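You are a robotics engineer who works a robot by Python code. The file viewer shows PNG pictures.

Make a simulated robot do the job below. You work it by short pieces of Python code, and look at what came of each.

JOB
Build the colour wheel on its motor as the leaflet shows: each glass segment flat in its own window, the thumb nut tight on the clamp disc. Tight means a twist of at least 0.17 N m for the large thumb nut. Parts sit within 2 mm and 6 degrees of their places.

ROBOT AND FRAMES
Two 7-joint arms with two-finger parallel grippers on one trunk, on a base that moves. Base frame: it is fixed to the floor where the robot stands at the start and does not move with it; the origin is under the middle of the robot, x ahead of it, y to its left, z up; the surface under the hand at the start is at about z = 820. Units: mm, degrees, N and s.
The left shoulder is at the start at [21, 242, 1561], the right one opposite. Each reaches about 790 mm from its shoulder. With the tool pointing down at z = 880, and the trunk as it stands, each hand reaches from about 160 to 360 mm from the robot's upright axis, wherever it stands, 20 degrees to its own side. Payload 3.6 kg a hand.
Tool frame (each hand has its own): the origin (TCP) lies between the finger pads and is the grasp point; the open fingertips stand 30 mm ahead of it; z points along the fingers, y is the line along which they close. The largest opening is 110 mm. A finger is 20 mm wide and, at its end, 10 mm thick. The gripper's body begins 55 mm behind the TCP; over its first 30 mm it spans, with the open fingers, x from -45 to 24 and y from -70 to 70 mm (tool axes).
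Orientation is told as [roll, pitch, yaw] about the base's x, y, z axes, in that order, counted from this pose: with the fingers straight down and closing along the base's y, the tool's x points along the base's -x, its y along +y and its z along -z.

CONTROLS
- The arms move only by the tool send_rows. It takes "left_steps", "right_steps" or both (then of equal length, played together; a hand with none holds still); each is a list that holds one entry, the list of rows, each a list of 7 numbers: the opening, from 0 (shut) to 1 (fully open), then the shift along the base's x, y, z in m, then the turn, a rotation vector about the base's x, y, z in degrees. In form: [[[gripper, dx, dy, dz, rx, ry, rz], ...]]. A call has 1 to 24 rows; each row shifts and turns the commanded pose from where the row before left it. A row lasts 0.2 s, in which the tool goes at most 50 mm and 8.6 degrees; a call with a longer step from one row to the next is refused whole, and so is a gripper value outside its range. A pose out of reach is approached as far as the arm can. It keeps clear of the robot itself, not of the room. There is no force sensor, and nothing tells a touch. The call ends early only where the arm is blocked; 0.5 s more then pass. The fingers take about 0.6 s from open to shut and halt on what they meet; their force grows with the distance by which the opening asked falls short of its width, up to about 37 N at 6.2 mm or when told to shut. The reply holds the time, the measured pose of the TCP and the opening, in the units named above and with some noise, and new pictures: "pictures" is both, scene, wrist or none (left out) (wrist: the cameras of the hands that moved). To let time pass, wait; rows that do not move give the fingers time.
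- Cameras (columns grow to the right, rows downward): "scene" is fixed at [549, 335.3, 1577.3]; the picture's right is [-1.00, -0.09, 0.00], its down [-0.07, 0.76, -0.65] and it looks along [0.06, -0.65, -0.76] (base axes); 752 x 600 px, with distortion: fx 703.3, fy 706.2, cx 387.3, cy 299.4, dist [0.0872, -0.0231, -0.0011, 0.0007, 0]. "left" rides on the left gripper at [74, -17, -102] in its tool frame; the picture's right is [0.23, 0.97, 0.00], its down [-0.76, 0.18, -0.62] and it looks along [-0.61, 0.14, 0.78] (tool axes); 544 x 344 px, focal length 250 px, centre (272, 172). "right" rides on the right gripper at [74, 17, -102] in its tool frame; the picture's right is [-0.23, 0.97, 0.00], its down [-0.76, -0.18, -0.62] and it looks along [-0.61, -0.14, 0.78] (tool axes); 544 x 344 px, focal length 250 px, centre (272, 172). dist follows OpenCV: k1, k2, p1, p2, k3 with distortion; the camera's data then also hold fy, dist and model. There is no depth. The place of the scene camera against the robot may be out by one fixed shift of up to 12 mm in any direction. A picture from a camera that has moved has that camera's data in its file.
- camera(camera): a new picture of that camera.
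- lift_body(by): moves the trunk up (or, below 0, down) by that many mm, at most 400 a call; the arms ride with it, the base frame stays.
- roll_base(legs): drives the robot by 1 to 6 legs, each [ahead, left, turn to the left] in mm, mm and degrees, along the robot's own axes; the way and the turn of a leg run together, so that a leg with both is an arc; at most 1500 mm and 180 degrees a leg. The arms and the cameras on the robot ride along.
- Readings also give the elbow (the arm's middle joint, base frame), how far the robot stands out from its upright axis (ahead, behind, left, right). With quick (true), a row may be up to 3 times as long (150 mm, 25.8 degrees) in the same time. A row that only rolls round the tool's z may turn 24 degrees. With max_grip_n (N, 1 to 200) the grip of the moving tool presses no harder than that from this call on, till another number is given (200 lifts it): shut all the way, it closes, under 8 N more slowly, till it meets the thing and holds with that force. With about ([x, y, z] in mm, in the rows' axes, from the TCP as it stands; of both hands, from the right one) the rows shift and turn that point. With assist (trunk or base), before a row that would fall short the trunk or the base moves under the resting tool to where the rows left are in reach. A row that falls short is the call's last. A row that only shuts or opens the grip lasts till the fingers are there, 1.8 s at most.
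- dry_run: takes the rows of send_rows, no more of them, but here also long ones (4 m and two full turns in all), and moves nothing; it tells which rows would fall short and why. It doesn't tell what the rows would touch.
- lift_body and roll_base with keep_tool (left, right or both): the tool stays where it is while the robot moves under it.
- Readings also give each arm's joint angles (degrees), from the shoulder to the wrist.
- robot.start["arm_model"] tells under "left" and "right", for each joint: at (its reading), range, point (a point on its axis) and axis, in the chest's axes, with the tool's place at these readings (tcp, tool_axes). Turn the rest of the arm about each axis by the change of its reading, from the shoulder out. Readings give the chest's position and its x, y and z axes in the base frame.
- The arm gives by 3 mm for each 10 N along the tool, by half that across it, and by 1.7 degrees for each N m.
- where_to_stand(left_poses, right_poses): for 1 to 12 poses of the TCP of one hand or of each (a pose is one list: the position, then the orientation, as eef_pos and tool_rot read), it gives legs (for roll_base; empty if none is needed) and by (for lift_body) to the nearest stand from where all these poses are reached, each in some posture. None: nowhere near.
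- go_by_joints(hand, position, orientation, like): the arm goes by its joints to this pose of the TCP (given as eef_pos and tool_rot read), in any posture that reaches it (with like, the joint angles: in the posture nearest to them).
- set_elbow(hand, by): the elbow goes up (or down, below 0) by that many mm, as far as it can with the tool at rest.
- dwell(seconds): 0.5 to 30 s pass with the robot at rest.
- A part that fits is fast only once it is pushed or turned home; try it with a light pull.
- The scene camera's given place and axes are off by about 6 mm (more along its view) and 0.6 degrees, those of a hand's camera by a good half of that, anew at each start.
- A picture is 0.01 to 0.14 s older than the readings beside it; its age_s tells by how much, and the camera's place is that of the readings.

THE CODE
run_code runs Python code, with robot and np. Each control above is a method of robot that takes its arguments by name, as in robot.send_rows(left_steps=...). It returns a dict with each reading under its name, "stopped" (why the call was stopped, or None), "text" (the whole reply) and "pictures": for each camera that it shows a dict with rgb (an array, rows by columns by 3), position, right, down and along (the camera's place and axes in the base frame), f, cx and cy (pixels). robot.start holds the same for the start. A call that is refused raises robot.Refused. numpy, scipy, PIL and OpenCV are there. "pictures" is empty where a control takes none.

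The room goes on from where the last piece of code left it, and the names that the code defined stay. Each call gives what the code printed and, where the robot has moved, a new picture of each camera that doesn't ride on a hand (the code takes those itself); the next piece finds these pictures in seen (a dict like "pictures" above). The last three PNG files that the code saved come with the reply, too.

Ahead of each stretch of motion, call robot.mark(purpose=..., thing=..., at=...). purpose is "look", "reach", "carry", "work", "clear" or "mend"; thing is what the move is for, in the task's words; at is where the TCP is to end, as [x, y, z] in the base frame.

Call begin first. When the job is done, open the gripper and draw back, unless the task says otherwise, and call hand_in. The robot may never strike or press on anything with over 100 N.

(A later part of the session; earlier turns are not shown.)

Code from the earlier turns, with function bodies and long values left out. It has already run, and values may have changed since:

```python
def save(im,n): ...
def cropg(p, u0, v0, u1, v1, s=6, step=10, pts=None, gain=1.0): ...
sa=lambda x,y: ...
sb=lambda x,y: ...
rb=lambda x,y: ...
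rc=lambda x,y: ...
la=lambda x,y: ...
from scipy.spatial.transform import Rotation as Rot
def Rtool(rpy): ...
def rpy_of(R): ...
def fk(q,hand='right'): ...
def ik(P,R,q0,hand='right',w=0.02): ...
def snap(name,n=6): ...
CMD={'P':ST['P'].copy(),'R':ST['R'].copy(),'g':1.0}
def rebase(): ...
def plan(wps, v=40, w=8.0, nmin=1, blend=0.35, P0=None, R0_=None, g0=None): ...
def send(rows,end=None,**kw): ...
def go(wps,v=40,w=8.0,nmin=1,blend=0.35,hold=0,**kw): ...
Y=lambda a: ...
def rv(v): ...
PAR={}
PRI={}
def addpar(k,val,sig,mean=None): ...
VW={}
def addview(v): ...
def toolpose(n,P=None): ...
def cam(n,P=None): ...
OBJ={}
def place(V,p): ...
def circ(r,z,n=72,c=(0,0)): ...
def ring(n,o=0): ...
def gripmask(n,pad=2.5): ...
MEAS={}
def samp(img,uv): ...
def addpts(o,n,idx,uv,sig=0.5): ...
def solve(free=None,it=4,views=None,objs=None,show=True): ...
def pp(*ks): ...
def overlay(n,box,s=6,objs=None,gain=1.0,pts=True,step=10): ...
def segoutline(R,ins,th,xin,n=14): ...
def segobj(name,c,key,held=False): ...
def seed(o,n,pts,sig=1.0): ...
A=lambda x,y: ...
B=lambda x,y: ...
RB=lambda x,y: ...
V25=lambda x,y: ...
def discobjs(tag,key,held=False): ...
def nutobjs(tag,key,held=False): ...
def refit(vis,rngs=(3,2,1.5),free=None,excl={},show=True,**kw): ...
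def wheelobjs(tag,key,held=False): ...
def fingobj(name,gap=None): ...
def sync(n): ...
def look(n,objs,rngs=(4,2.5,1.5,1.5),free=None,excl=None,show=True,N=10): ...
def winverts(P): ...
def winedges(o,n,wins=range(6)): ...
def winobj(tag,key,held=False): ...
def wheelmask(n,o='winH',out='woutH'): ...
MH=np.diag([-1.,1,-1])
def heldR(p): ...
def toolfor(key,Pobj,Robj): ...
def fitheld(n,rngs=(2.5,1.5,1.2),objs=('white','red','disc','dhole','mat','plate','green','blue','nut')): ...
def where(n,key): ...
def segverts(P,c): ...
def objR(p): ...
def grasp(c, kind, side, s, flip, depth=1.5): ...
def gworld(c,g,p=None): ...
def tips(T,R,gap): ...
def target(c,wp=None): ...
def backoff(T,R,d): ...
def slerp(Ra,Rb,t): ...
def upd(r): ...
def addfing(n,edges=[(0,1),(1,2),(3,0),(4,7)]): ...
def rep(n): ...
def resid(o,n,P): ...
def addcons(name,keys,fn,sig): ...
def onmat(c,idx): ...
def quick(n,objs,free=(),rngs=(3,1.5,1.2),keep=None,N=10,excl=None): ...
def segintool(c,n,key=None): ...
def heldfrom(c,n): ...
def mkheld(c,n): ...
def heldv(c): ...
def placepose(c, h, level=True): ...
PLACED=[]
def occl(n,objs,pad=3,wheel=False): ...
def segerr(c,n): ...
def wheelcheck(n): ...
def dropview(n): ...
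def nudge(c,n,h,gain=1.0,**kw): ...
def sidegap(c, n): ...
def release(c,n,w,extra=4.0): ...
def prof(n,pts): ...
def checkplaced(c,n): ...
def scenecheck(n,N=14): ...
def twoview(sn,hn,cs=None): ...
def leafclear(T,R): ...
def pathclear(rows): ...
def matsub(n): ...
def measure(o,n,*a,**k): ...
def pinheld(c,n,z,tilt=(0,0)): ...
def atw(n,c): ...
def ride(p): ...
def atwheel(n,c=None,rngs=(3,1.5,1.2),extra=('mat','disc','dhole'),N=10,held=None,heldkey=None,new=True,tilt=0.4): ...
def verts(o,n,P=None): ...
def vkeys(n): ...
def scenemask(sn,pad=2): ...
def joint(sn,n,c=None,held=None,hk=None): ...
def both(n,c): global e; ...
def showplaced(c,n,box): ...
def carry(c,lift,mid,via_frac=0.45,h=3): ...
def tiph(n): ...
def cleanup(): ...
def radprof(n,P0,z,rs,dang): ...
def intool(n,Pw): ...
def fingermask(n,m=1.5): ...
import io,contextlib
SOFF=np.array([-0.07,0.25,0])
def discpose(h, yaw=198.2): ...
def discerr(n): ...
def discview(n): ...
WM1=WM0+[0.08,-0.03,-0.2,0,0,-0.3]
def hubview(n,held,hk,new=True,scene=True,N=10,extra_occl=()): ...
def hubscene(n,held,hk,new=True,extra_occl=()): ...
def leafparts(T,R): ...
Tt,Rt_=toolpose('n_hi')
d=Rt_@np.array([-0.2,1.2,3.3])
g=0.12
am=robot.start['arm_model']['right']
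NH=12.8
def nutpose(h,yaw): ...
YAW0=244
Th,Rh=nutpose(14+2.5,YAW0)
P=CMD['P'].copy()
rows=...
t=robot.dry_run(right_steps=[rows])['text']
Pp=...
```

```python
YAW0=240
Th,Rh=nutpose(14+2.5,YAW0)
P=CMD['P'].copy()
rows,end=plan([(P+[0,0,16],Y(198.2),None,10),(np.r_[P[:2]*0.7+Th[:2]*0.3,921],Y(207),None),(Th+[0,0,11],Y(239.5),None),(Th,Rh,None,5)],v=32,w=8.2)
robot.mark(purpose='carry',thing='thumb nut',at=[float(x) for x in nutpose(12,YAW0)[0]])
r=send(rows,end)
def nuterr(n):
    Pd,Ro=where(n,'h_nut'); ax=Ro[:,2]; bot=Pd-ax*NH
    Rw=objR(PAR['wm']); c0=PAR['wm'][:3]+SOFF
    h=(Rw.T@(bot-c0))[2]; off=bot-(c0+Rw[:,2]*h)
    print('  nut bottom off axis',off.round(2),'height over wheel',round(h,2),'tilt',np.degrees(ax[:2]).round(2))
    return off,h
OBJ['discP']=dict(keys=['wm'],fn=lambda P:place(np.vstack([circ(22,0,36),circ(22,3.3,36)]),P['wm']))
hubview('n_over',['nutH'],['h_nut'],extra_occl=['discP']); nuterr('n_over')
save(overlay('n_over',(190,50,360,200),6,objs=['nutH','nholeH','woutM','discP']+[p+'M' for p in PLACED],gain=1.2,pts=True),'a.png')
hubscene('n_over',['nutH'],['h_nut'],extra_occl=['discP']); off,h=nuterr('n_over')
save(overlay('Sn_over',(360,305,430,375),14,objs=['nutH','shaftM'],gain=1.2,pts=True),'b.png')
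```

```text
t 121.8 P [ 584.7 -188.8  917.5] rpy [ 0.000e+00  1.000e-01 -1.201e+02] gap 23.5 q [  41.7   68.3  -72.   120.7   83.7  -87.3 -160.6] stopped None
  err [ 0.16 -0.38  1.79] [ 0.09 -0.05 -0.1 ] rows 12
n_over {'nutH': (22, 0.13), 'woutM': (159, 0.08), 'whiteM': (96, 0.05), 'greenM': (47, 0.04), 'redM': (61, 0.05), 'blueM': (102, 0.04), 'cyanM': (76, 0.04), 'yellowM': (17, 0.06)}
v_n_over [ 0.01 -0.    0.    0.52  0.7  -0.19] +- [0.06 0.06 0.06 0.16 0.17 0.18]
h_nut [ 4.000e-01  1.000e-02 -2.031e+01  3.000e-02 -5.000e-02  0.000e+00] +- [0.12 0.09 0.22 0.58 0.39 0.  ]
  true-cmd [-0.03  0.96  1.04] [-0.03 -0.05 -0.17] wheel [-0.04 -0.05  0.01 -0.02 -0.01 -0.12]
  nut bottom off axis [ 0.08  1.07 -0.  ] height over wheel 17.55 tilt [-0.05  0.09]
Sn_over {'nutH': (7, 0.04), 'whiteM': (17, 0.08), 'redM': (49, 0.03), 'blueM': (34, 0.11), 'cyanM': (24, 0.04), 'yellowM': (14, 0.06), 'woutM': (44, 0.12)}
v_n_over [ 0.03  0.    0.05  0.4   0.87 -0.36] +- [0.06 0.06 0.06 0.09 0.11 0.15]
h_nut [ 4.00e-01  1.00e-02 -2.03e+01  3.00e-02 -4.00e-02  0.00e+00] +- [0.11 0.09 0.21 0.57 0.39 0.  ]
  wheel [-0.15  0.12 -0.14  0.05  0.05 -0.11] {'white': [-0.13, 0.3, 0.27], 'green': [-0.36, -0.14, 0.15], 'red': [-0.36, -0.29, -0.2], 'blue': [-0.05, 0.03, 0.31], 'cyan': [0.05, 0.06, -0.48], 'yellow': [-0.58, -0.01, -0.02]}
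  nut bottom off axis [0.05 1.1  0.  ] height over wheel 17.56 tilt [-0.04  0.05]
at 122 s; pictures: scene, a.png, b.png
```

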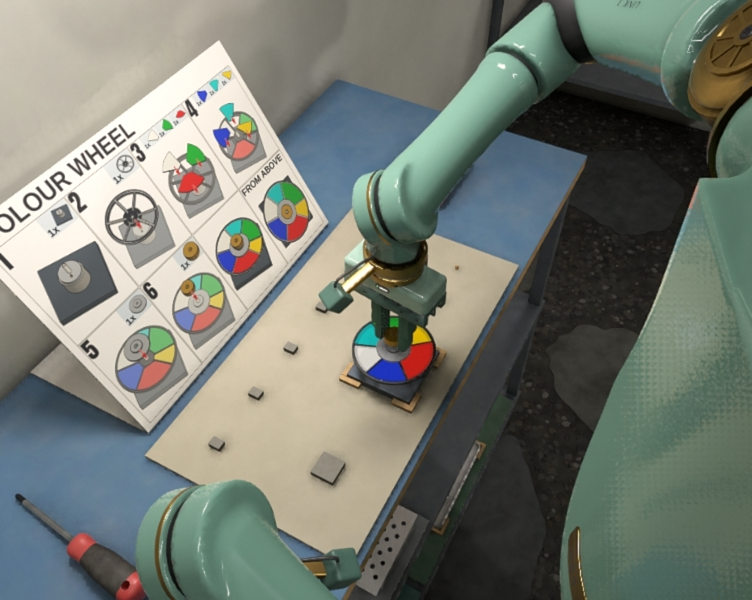

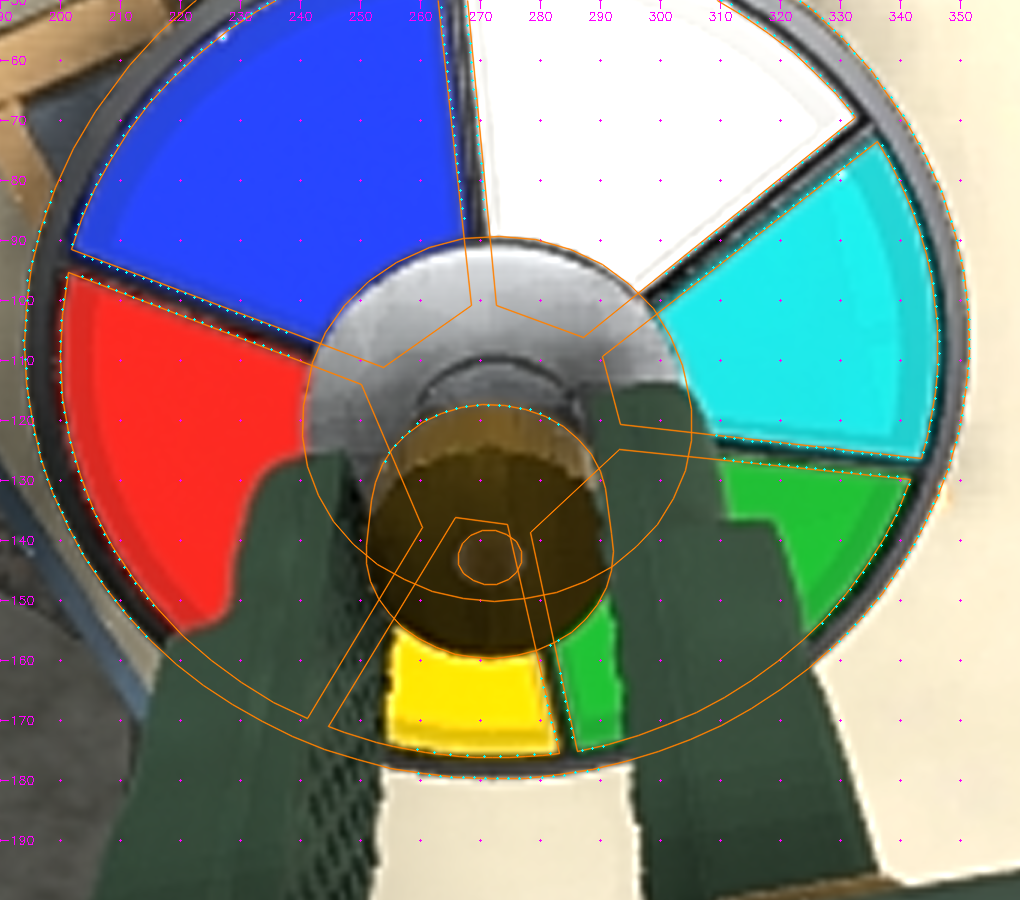

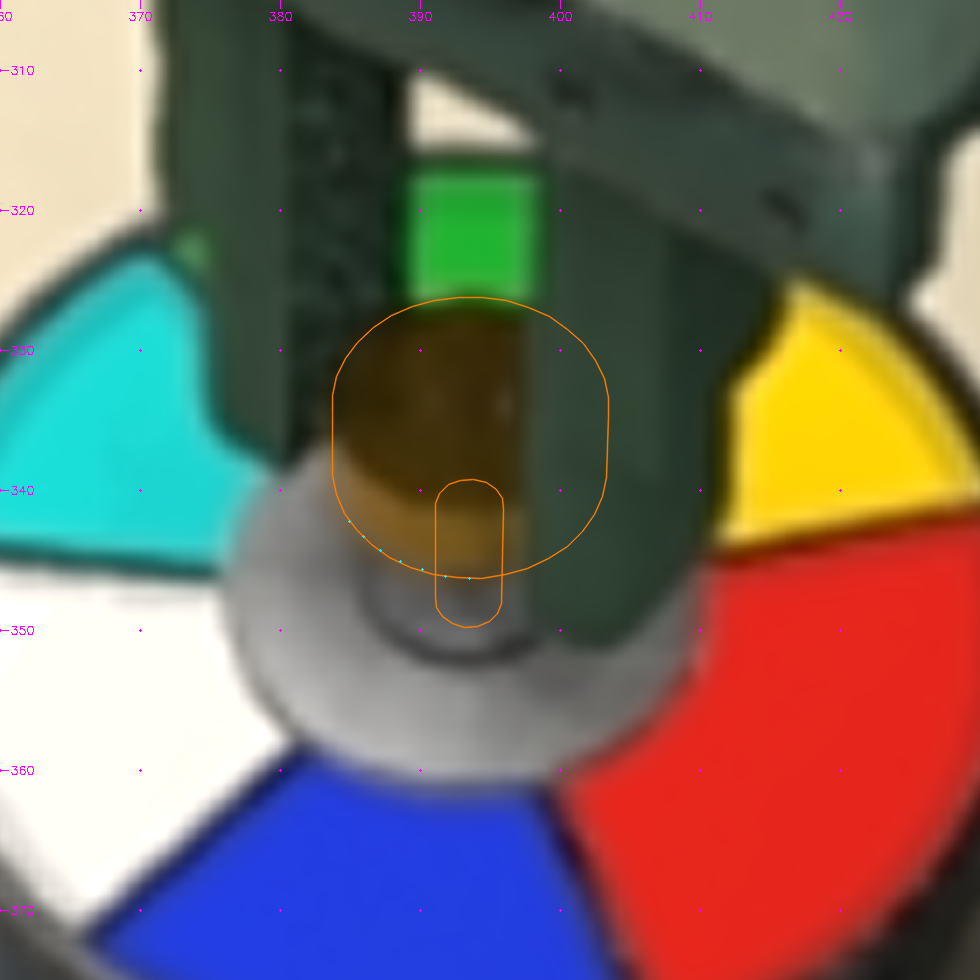

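```python
sync('n_over')
P=CMD['P'].copy(); sh=np.array([0.15,-1.0,0])
r=go([(P+sh+[0,0,-2.0],Rh,None,1.5),(P+sh+[0,0,-6.3],Rh,None,2.0)],blend=0.2,hold=1)
hubview('n_in',['nutH'],['h_nut'],extra_occl=['discP']); off,h=nuterr('n_in')
save(overlay('n_in',(225,85,320,180),10,objs=['nutH','nholeH'],gain=2.0,pts=False),'a.png')
```

```text
sync n_over true-cmd [-0.15  1.13  0.87] [-0.   -0.04 -0.12]
t 123.3 P [ 584.2 -188.4  910. ] rpy [   0.     0.  -119.6] gap 23.5 q [  41.1   67.9  -72.2  119.6   82.7  -86.4 -161.8] stopped None
  err [-0.34 -0.1  -0.28] [0.  0.  0.4] rows 6
n_in {'nutH': (24, 0.22), 'woutM': (165, 0.08), 'whiteM': (99, 0.04), 'greenM': (45, 0.06), 'redM': (64, 0.04), 'blueM': (107, 0.04), 'cyanM': (78, 0.04), 'yellowM': (19, 0.05)}
v_n_in [0.01 0.01 0.   0.26 0.52 0.3 ] +- [0.06 0.06 0.06 0.16 0.17 0.18]
h_nut [  0.33   0.06 -20.25   0.13  -0.08   0.  ] +- [0.12 0.09 0.22 0.58 0.39 0.  ]
  true-cmd [-0.28 -0.42 -0.72] [ 0.09 -0.08  0.3 ] wheel [-0.02 -0.04 -0.02 -0.02 -0.05 -0.16]
  nut bottom off axis [-0.07 -0.1  -0.  ] height over wheel 10.47 tilt [-0.15  0.04]
at 123 s; pictures: scene, a.png
```

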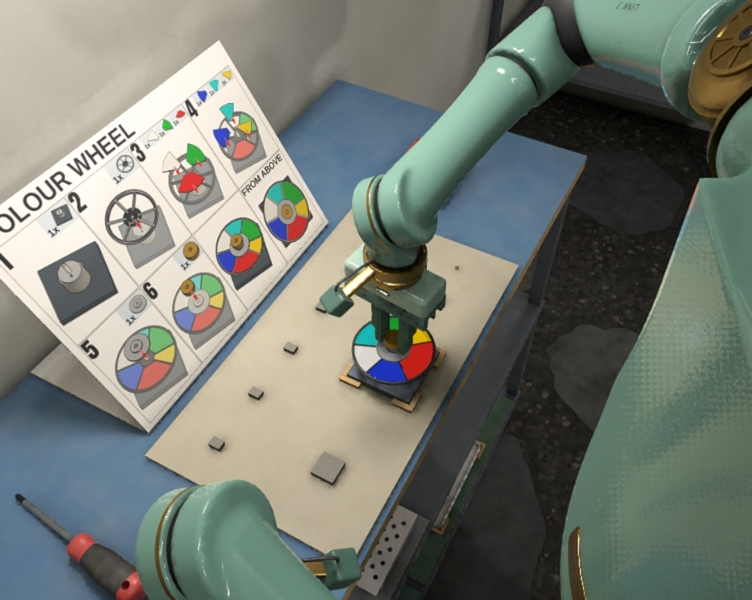

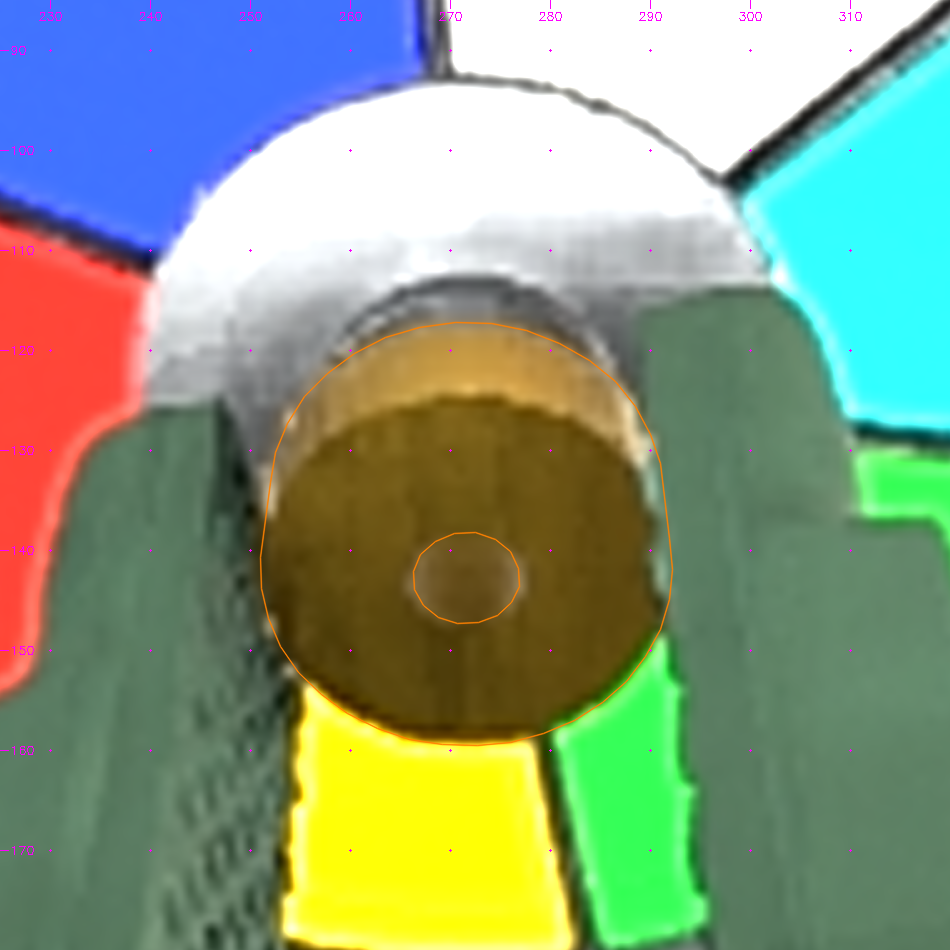

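```python
P=CMD['P'].copy()
r=go([(P+[0.1,0.2,-2.8],Rh,None,1.5)],blend=0.2,hold=1)
hubview('n_in2',['nutH'],['h_nut'],extra_occl=['discP']); off,h=nuterr('n_in2')
save(overlay('n_in2',(225,85,320,180),10,objs=['nutH','nholeH'],gain=2.0,pts=False),'a.png')
```

```text
t 124.1 P [ 584.2 -188.4  910. ] rpy [ 0.000e+00  1.000e-01 -1.196e+02] gap 23.5 q [  41.    67.9  -72.1  119.5   82.7  -86.2 -162. ] stopped None
  err [-0.44 -0.3   2.52] [ 0.09 -0.05  0.4 ] rows 4
n_in2 {'nutH': (25, 0.23), 'woutM': (163, 0.08), 'whiteM': (100, 0.05), 'greenM': (45, 0.05), 'redM': (64, 0.05), 'blueM': (107, 0.04), 'cyanM': (78, 0.04), 'yellowM': (19, 0.04)}
v_n_in2 [0.   0.01 0.   0.2  0.55 0.21] +- [0.06 0.06 0.06 0.16 0.17 0.18]
h_nut [  0.32   0.05 -20.21   0.1   -0.08   0.  ] +- [0.12 0.09 0.22 0.57 0.39 0.  ]
  true-cmd [-0.4  -0.61  2.01] [ 0.09 -0.14  0.33] wheel [-0.02 -0.04 -0.02  0.01 -0.06 -0.17]
  nut bottom off axis [-0.06 -0.06 -0.  ] height over wheel 10.42 tilt [-0.19  0.03]
at 124 s; pictures: scene, a.png
```

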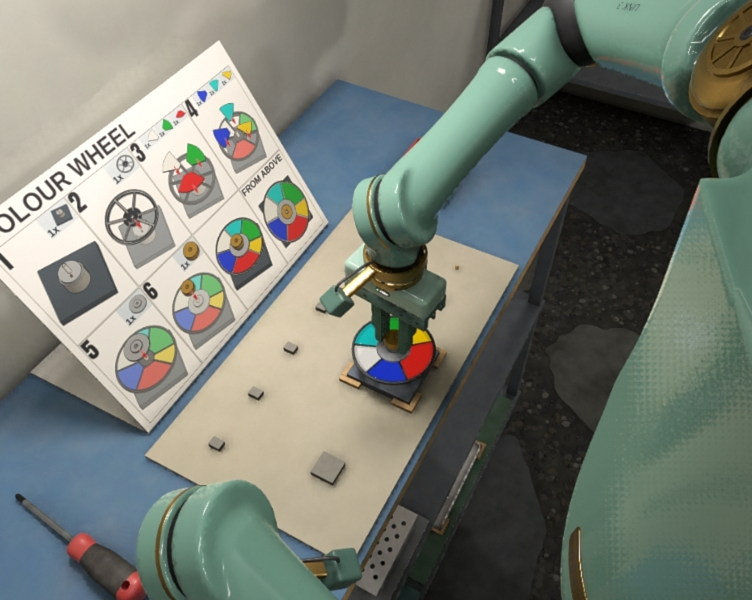

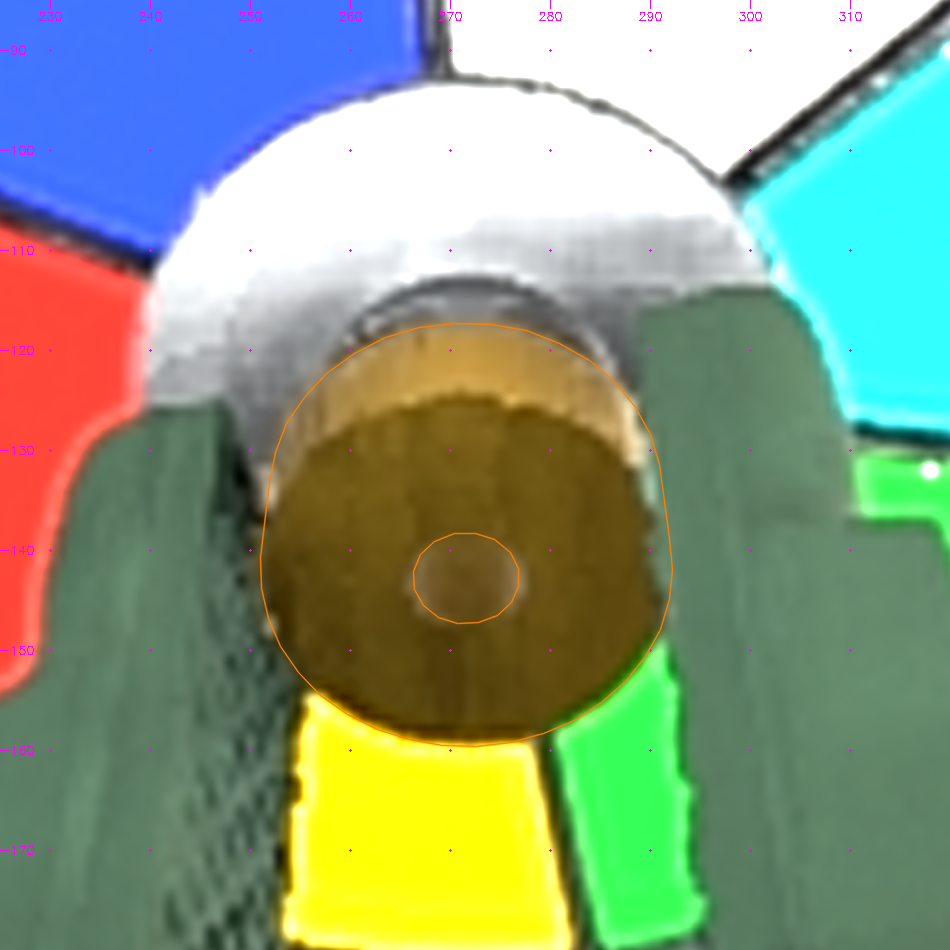

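```python
def rollrows(tot,g,vmax=23.5,ramp=(0.5,),d=None):
    s=np.sign(tot); A=abs(tot); n=int(np.ceil((A-2*sum(ramp)*vmax)/vmax)); w=np.array(list(ramp)+[1.0]*max(n,0)+list(ramp)[::-1]); w=w/w.sum()
    d=np.zeros(3) if d is None else np.array(d,float)
    return [[float(g),*[float(x) for x in d*k/1000],0.0,0.0,float(s*A*k)] for k in w]
def roll(tot,g=None,d=None,**kw):
    g=CMD['g'] if g is None else g
    rows=rollrows(tot,g,d=d,**{k:kw.pop(k) for k in ('vmax','ramp') if k in kw})
    return send(rows,(CMD['P']+(0 if d is None else np.array(d,float)),rv([0,0,tot])@CMD['R'],g),**kw)
print(robot.dry_run(right_steps=[rollrows(-320,CMD['g'])])['text'])
robot.mark(purpose='work',thing='thumb nut',at=[float(x) for x in CMD['P']])
r=roll(-320)
hubview('t1',['nutH'],['h_nut'],extra_occl=['discP']); off,h=nuterr('t1')
save(overlay('t1',(190,50,360,200),6,objs=['nutH','nholeH','woutM','discP']+[p+'M' for p in PLACED],gain=1.2,pts=False),'a.png')
```

```text
every row is in reach
t 127.5 P [ 584.3 -189.8  908.8] rpy [ -0.3  -0.2 -79.7] gap 23.5 q [ 33.9  66.4 -63.5 119.2  83.2 -90.2 157.8] stopped None
  err [-0.34 -1.7   1.32] [-0.25  0.26  0.3 ] rows 15
t1 {'nutH': (37, 0.15), 'woutM': (165, 0.07), 'whiteM': (93, 0.04), 'greenM': (18, 0.04), 'redM': (97, 0.05), 'blueM': (115, 0.04), 'cyanM': (45, 0.03), 'yellowM': (17, 0.07)}
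v_t1 [ 0.01 -0.02  0.    0.72  0.35  0.33] +- [0.06 0.06 0.06 0.16 0.16 0.17]
h_nut [  0.36   0.05 -19.92  -0.03  -0.34   0.  ] +- [0.11 0.08 0.19 0.56 0.38 0.  ]
  true-cmd [-0.51 -0.55  0.87] [-0.11  0.39  0.26] wheel [-0.05 -0.03 -0.02 -0.02  0.06 -0.4 ]
  nut bottom off axis [-0.23 -0.24  0.  ] height over wheel 9.58 tilt [0.35 0.45]
at 128 s; pictures: scene, a.png
```

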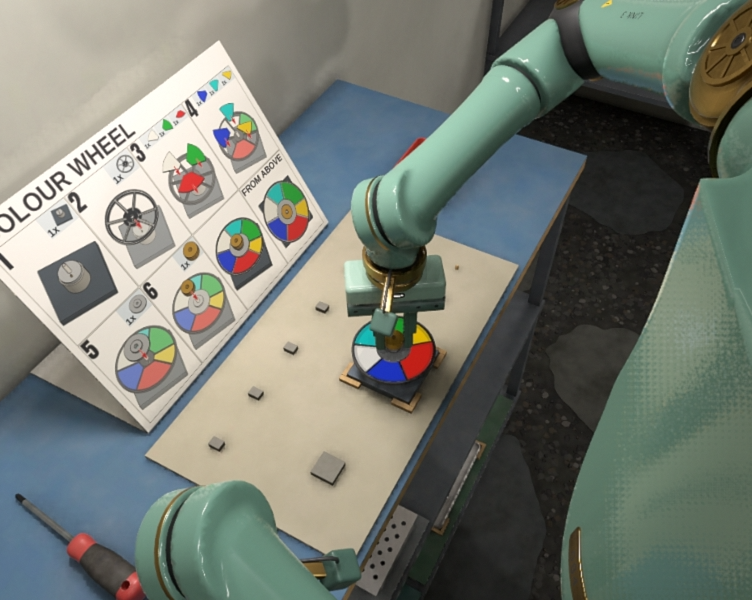

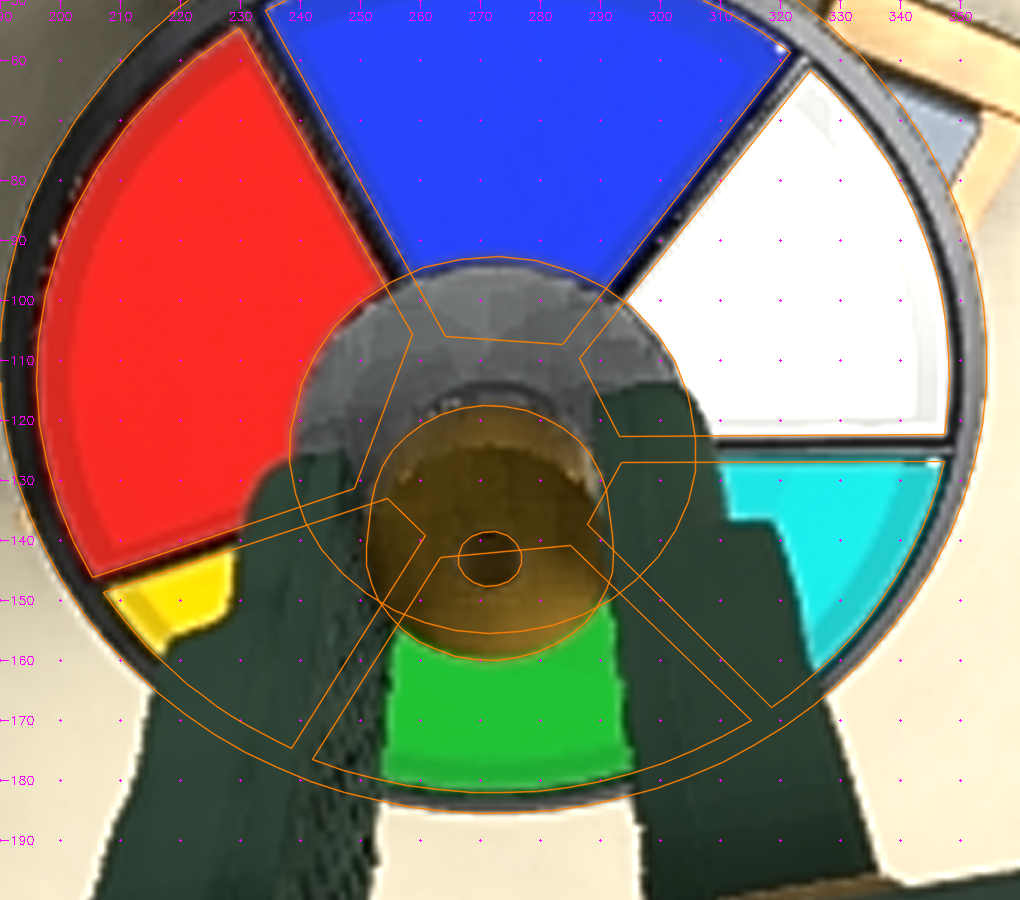

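```python
GO=33/110; GC=0.12
def try_roll(tot,d,pre=(),g=None,**kw):
    g=CMD['g'] if g is None else g
    rk={k:kw.pop(k) for k in ('vmax','ramp') if k in kw}
    try:
        return send(list(pre)+rollrows(tot,g,d=d,**rk),(CMD['P']+np.array(d,float),rv([0,0,tot])@CMD['R'],g),**kw)
    except robot.Refused as ex:
        print('refused:',str(ex)[:200]); 
        pre=[list(w) for w in pre]
        return send(pre+rollrows(tot,g,**rk),(CMD['P'],rv([0,0,tot])@CMD['R'],g),**kw)
robot.mark(purpose='reach',thing='thumb nut',at=[float(x) for x in CMD['P']])
r=try_roll(320,[-0.3,-0.5,0],pre=[[GO,0,0,0,0,0,0]],g=GO)
addpar('nm',[*(WM1[:3]+SOFF+[0,0,9.6+NH]),0,0,0],[.2,.2,2,.3,.3,1e-3]); nutobjs('P','nm')
hubview('t1b',['nutP'],['nm'],extra_occl=['discP']); print('nut bottom h',PAR['nm'][2]-PAR['wm'][2]-NH,'in tool',intool('t1b',PAR['nm']))
save(overlay('t1b',(215,85,330,180),9,objs=['nutP','nholeP'],gain=1.8,pts=True),'a.png')
```

```text
t 131.4 P [ 585.7 -190.3  908. ] rpy [-1.000e-01 -1.000e-01 -1.194e+02] gap 32.7 q [  40.5   67.7  -71.7  119.1   82.6  -86.4 -162.4] stopped None
  err [ 1.36 -1.7   0.52] [-0.04  0.14  0.6 ] rows 16
t1b {'nutP': (46, 0.12), 'woutM': (156, 0.09), 'whiteM': (100, 0.05), 'greenM': (36, 0.04), 'redM': (60, 0.05), 'blueM': (109, 0.04), 'cyanM': (66, 0.03), 'yellowM': (21, 0.04)}
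v_t1b [ 0.02  0.   -0.   -0.24  1.19 -0.29] +- [0.06 0.06 0.06 0.13 0.14 0.17]
nm [ 5.8434e+02 -1.8888e+02  8.8881e+02 -2.0000e-02  3.0000e-02  0.0000e+00] +- [0.14 0.15 0.39 0.29 0.3  0.  ]
  true-cmd [ 0.92 -0.98 -0.19] [-0.09  0.11  0.55] wheel [-0.   -0.09  0.02 -0.05 -0.   -0.09]
nut bottom h 9.922633205755869 in tool [ 0.2  -1.13 18.48]
at 131 s; pictures: scene, a.png
```

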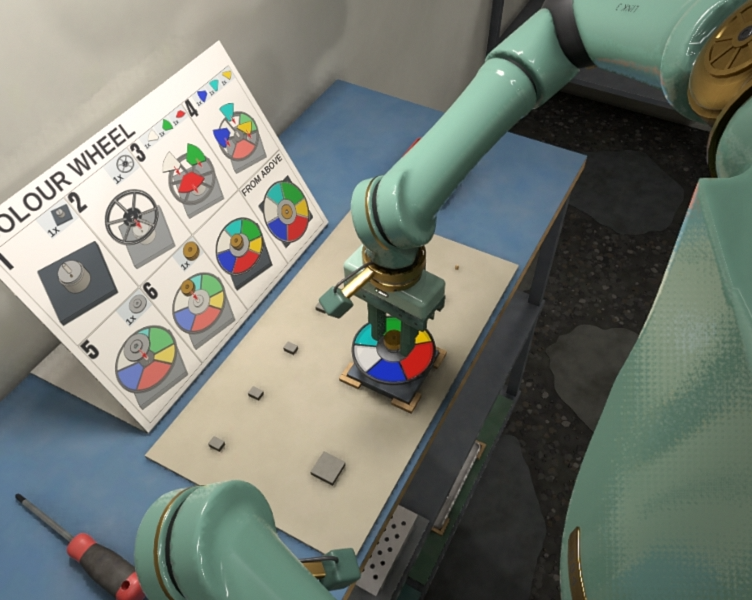

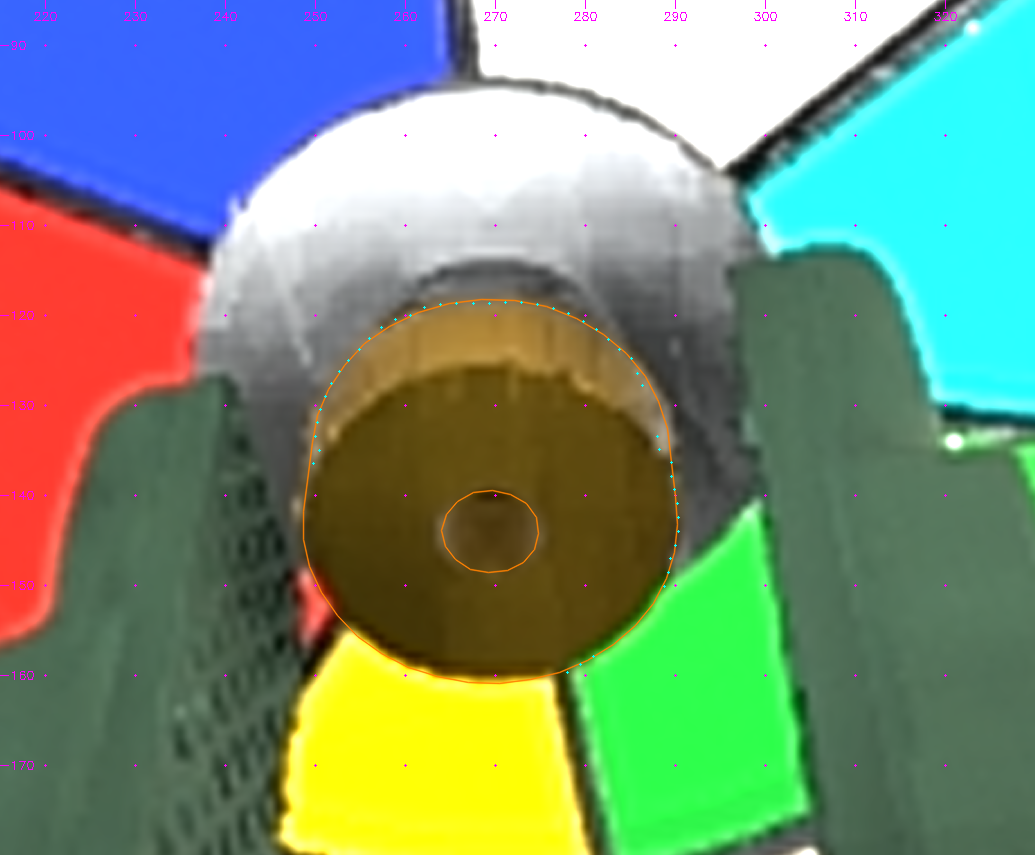

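```python
def closerows(d):
    return [[GC,*[float(x) for x in np.array(d)/1000],0,0,0],[GC,0,0,0,0,0,0],[GC,0,0,0,0,0,0]]
def heldfit(n,z0):
    PAR['h_nut'][:]=[0,0,-z0,0,0,0]; PRI['h_nut'][0][:]=PAR['h_nut']; PRI['h_nut'][1][:]=[1,.15,1.0,.4,.3,1e-3]
def nutview(n,new=True):
    PRI['nm'][0][:3]=PAR['nm'][:3]=[*(WM1[:2]+SOFF[:2]),PAR['nm'][2]]
    hubview(n,['nutP'],['nm'],new=new,extra_occl=['discP']); h=PAR['nm'][2]-PAR['wm'][2]-NH
    print('  nut bottom h',round(h,2),'in tool',intool(n,PAR['nm'])); return h
Tt,Rt_=toolpose('t1b'); d=Rt_@np.array([0.1,-0.7,0]); d[2]=0
robot.mark(purpose='work',thing='thumb nut',at=[float(x) for x in CMD['P']+d+[0,0,-0.9]])
CMD['P']=CMD['P']+d
r=try_roll(-320,[0,0,-0.9],pre=closerows(d),g=GC)
PAR['nm'][2]-=0.9; h=nutview('t2')
save(overlay('t2',(215,85,330,180),9,objs=['nutP','nholeP'],gain=1.8,pts=True),'a.png')
```

```text
t 135.9 P [ 583.7 -188.9  907.6] rpy [ -0.1   0.  -79.8] gap 24.2 q [ 32.5  66.1 -62.5 118.9  82.5 -90.  157.7] stopped None
  err [-0.08 -0.74  1.02] [-0.02  0.1   0.2 ] rows 18
t2 {'nutP': (40, 0.07), 'woutM': (158, 0.07), 'whiteM': (93, 0.06), 'greenM': (19, 0.02), 'redM': (98, 0.05), 'blueM': (114, 0.04), 'cyanM': (45, 0.19), 'yellowM': (17, 0.09)}
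v_t2 [ 0.03 -0.01  0.    0.59  0.52  0.2 ] +- [0.06 0.06 0.06 0.13 0.14 0.17]
nm [ 5.8418e+02 -1.8862e+02  8.8855e+02 -6.0000e-02  2.0000e-02  0.0000e+00] +- [0.13 0.15 0.3  0.3  0.3  0.  ]
  true-cmd [ 0.24 -0.41 -0.39] [-0.12  0.17  0.02] wheel [ 0.03 -0.19 -0.02 -0.07  0.04 -0.49]
  nut bottom h 9.7 in tool [-0.04  0.2  17.64]
at 136 s; pictures: scene, a.png
```

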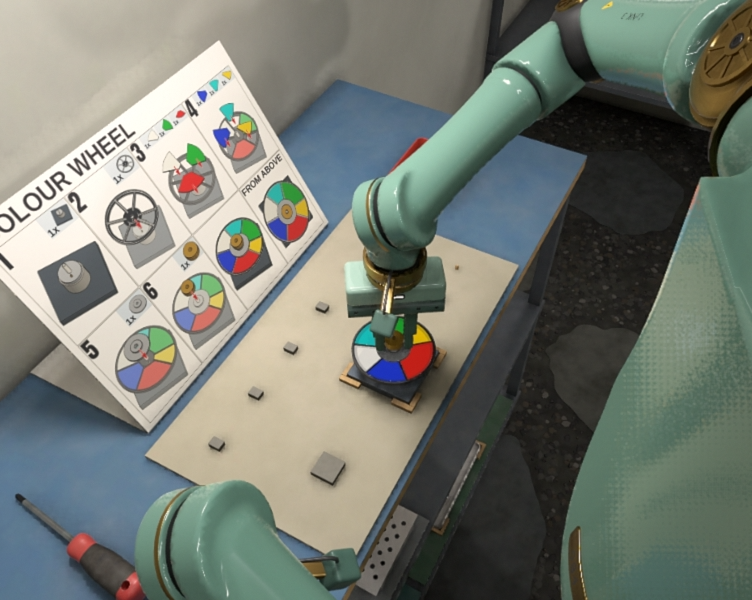

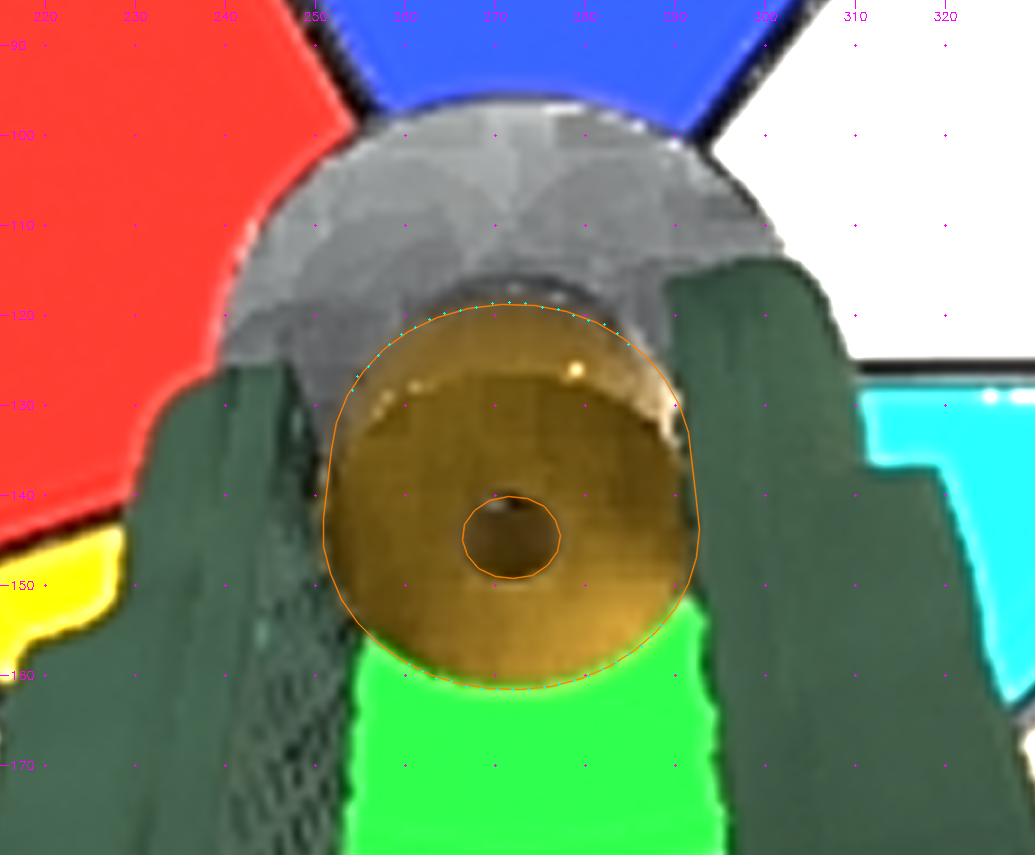

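```python
def nuth(n,show=True):
    # nut forced onto the shaft axis; only its height is free
    PRI['nm'][1][:]=[.05,.05,3,.05,.05,1e-3]
    with contextlib.redirect_stdout(io.StringIO()): h=nutview(n,new=False)
    o=(h,toolpose(n)[0][2]-PAR['wm'][2],intool(n,PAR['nm']),(PAR['wm']-WM1)[5])
    if show: print(n,'h %.2f'%o[0],'tcp over wheel %.2f'%o[1],o[2],'wheel yaw %.2f'%o[3])
    return h
for n in ['n_in','n_in2','t1','t1b','t2']:
    PAR['nm'][2]=WM1[2]+NH+10; nuth(n)
a=cropg(VW['t1'],235,90,310,170,9,10,gain=1.8); b=cropg(VW['t2'],235,90,310,170,9,10,gain=1.8)
save(np.hstack([a,b]),'a.png')
s=scenecheck('St2'); save(cropg(s,365,315,425,372,16,10,gain=1.5),'b.png')
```

```text
n_in h 11.03 tcp over wheel 43.50 [-0.05  0.13 19.68] wheel yaw -0.17
n_in2 h 10.97 tcp over wheel 43.42 [-0.04  0.12 19.65] wheel yaw -0.17
t1 h 10.26 tcp over wheel 42.29 [-0.02  0.16 19.22] wheel yaw -0.39
t1b h 9.90 tcp over wheel 41.21 [ 0.19 -1.12 18.51] wheel yaw -0.09
t2 h 9.49 tcp over wheel 40.14 [-0.18  0.2  17.85] wheel yaw -0.49
at 136 s; pictures: a.png, b.png
```

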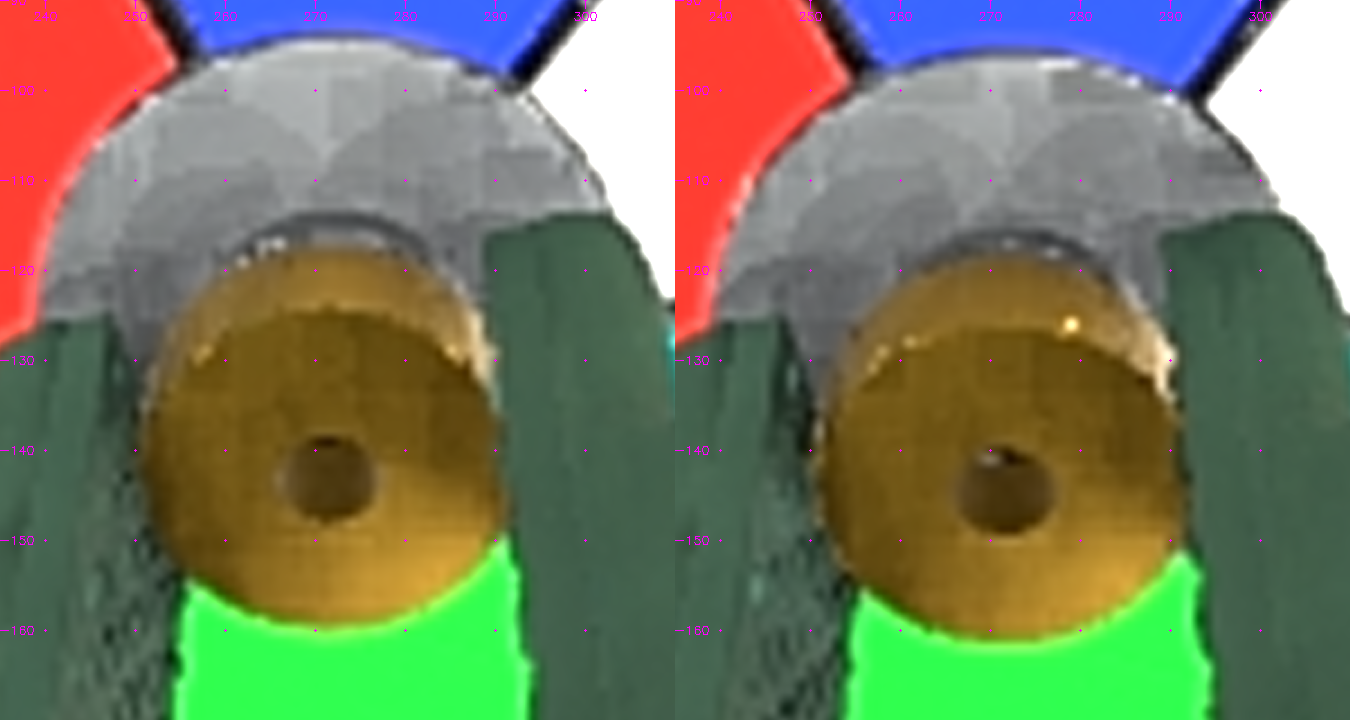

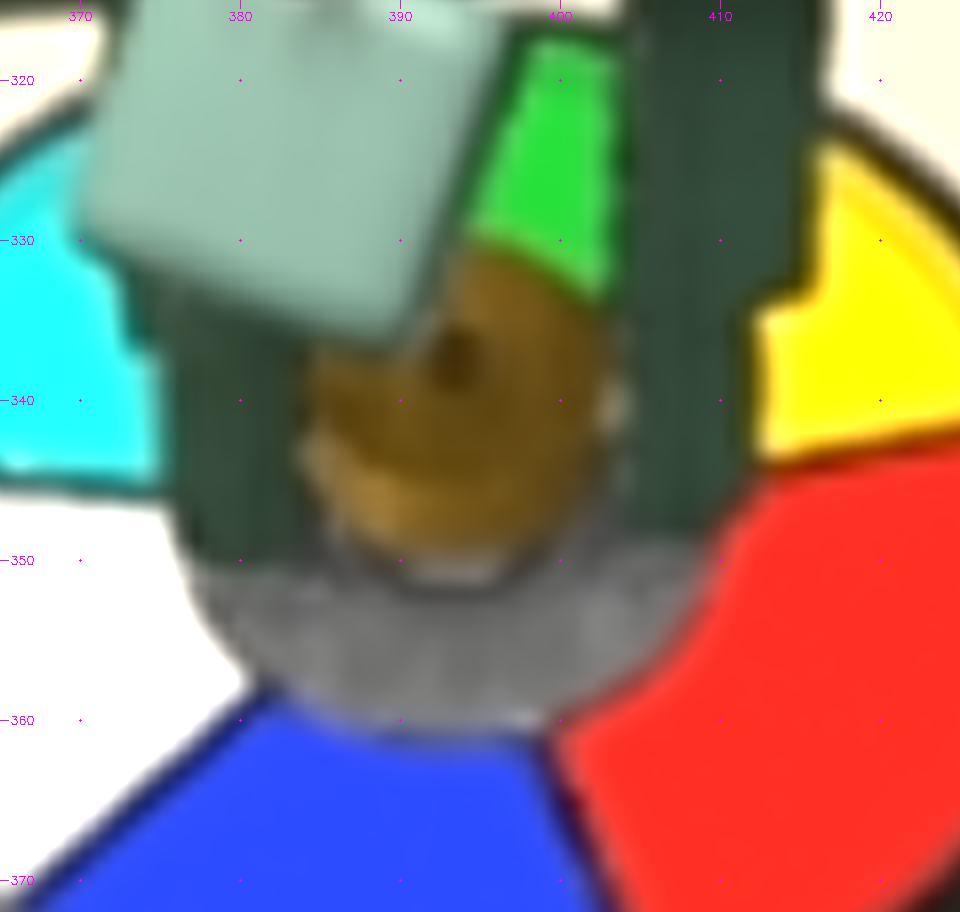

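```python
def stroke(name,tot=320,back=320,**kw):
    robot.mark(purpose='reach',thing='thumb nut',at=[float(x) for x in CMD['P']])
    r=try_roll(back,[0,0,0],pre=[[GO,0,0,0,0,0,0]],g=GO)
    if r['stopped']: return
    v=snap(name+'a',10); addview(v); nuth(name+'a')
    e=intool(name+'a',PAR['nm']); Tt,Rt_=toolpose(name+'a')
    d=Rt_@np.array([e[0],e[1],0])*(0.6 if np.hypot(*e[:2])>0.6 else 0); d[2]=0
    dz=-tot/360
    robot.mark(purpose='work',thing='thumb nut',at=[float(x) for x in CMD['P']+d+[0,0,dz]])
    CMD['P']=CMD['P']+d
    r=try_roll(-tot,[0,0,dz],pre=closerows(d),g=GC,**kw)
    v=snap(name,10); addview(v); PAR['nm'][2]+=dz; nuth(name)
    T,R=toolpose(name); print('  true-cmd',(T-CMD['P']).round(2),Rot.from_matrix(R@CMD['R'].T).as_rotvec(degrees=True).round(2))
    save(overlay(name,(215,85,330,180),9,objs=['nutP','nholeP'],gain=1.8,pts=False),'a.png')
stroke('t3')
```

```text
t 139.8 P [ 583.5 -189.6  904.6] rpy [ 1.000e-01 -1.000e-01 -1.195e+02] gap 33.2 q [  41.5   67.4  -73.5  118.8   81.8  -85.4 -162.1] stopped None
  err [-0.28 -1.44 -1.98] [-0.14 -0.04  0.5 ] rows 16
t3a h 8.93 tcp over wheel 39.46 [ 0.14 -0.26 17.73] wheel yaw 0.01
t 144.2 P [ 583.8 -190.3  905.9] rpy [ -0.2  -0.2 -79.9] gap 23.9 q [ 31.7  65.8 -61.7 118.6  82.2 -90.3 157.5] stopped None
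  err [ 0.02 -2.14  0.21] [-0.23  0.16  0.1 ] rows 18
t3 h 8.32 tcp over wheel 38.78 [ 1.07  0.12 17.65] wheel yaw -0.33
  true-cmd [ 0.59 -1.68 -0.84] [-0.33  0.03  0.1 ]
at 144 s; pictures: scene, a.png
```

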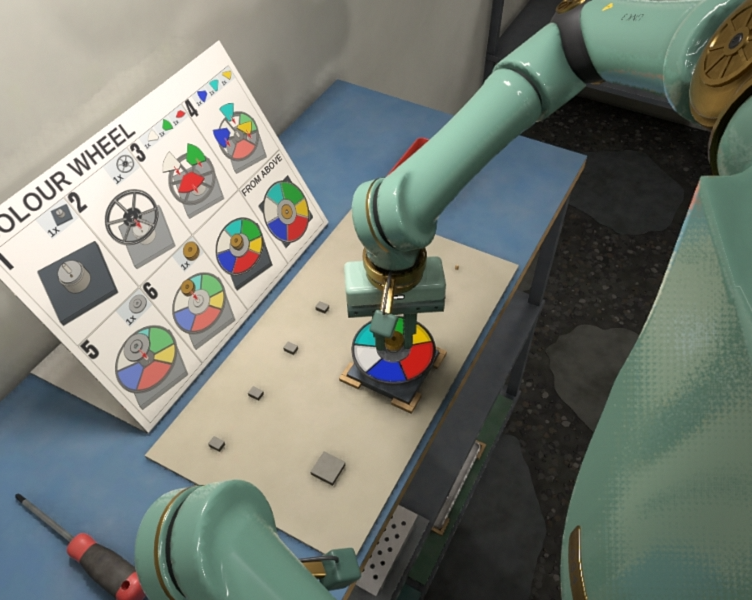

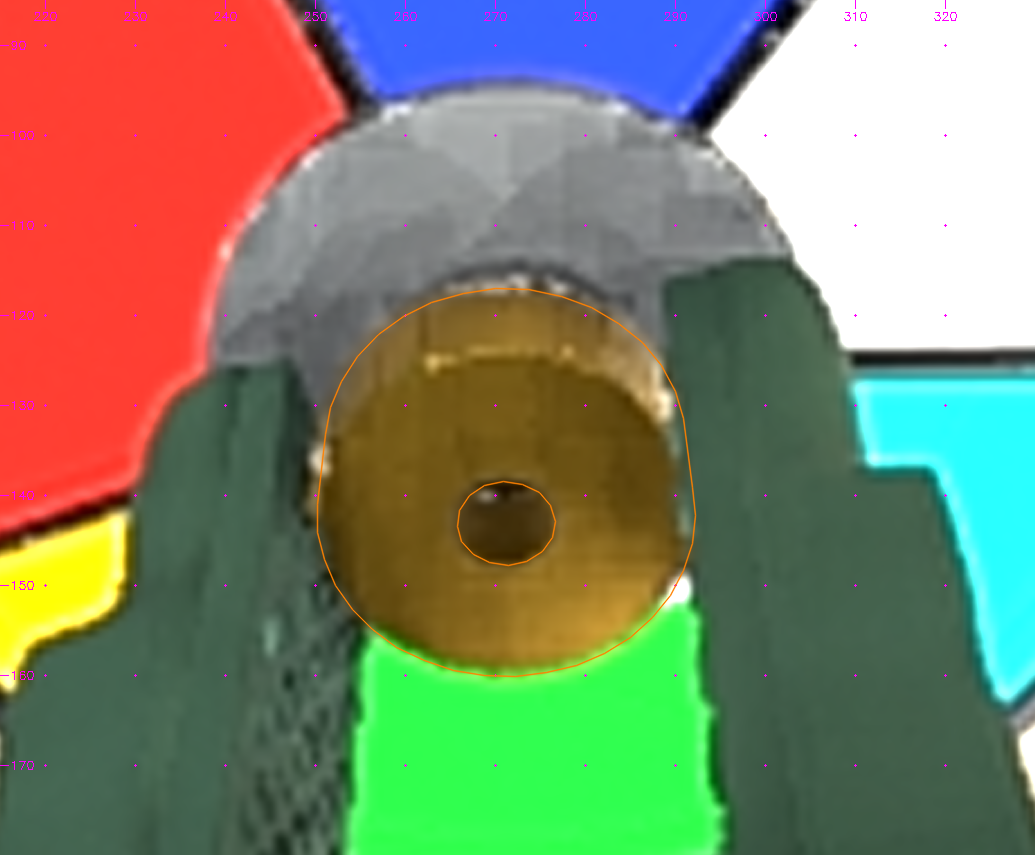

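```python
stroke('t4')
s=scenecheck('St4'); save(cropg(s,340,300,460,400,8,20),'b.png')
```

```text
t 148.1 P [ 583.3 -189.8  905.5] rpy [ 1.000e-01  1.000e-01 -1.194e+02] gap 32.7 q [  41.9   67.7  -74.1  119.    81.7  -85.  -162.2] stopped None
  err [-0.48 -1.64 -0.19] [ 0.04 -0.14  0.6 ] rows 16
t4a h 8.12 tcp over wheel 38.35 [ 0.31  0.11 17.43] wheel yaw 0.36
t 152.7 P [ 584.4 -189.2  904.4] rpy [ -0.2  -0.2 -79.9] gap 24.0 q [ 32.3  65.8 -62.4 118.7  82.1 -90.2 157.7] stopped None
  err [ 0.62 -1.04 -0.4 ] [-0.23  0.16  0.1 ] rows 18
t4 h 7.47 tcp over wheel 37.48 [ 0.08  0.16 17.22] wheel yaw -0.41
  true-cmd [ 0.41 -0.72 -1.2 ] [-0.26  0.16  0.07]
at 153 s; pictures: scene, a.png, b.png
```

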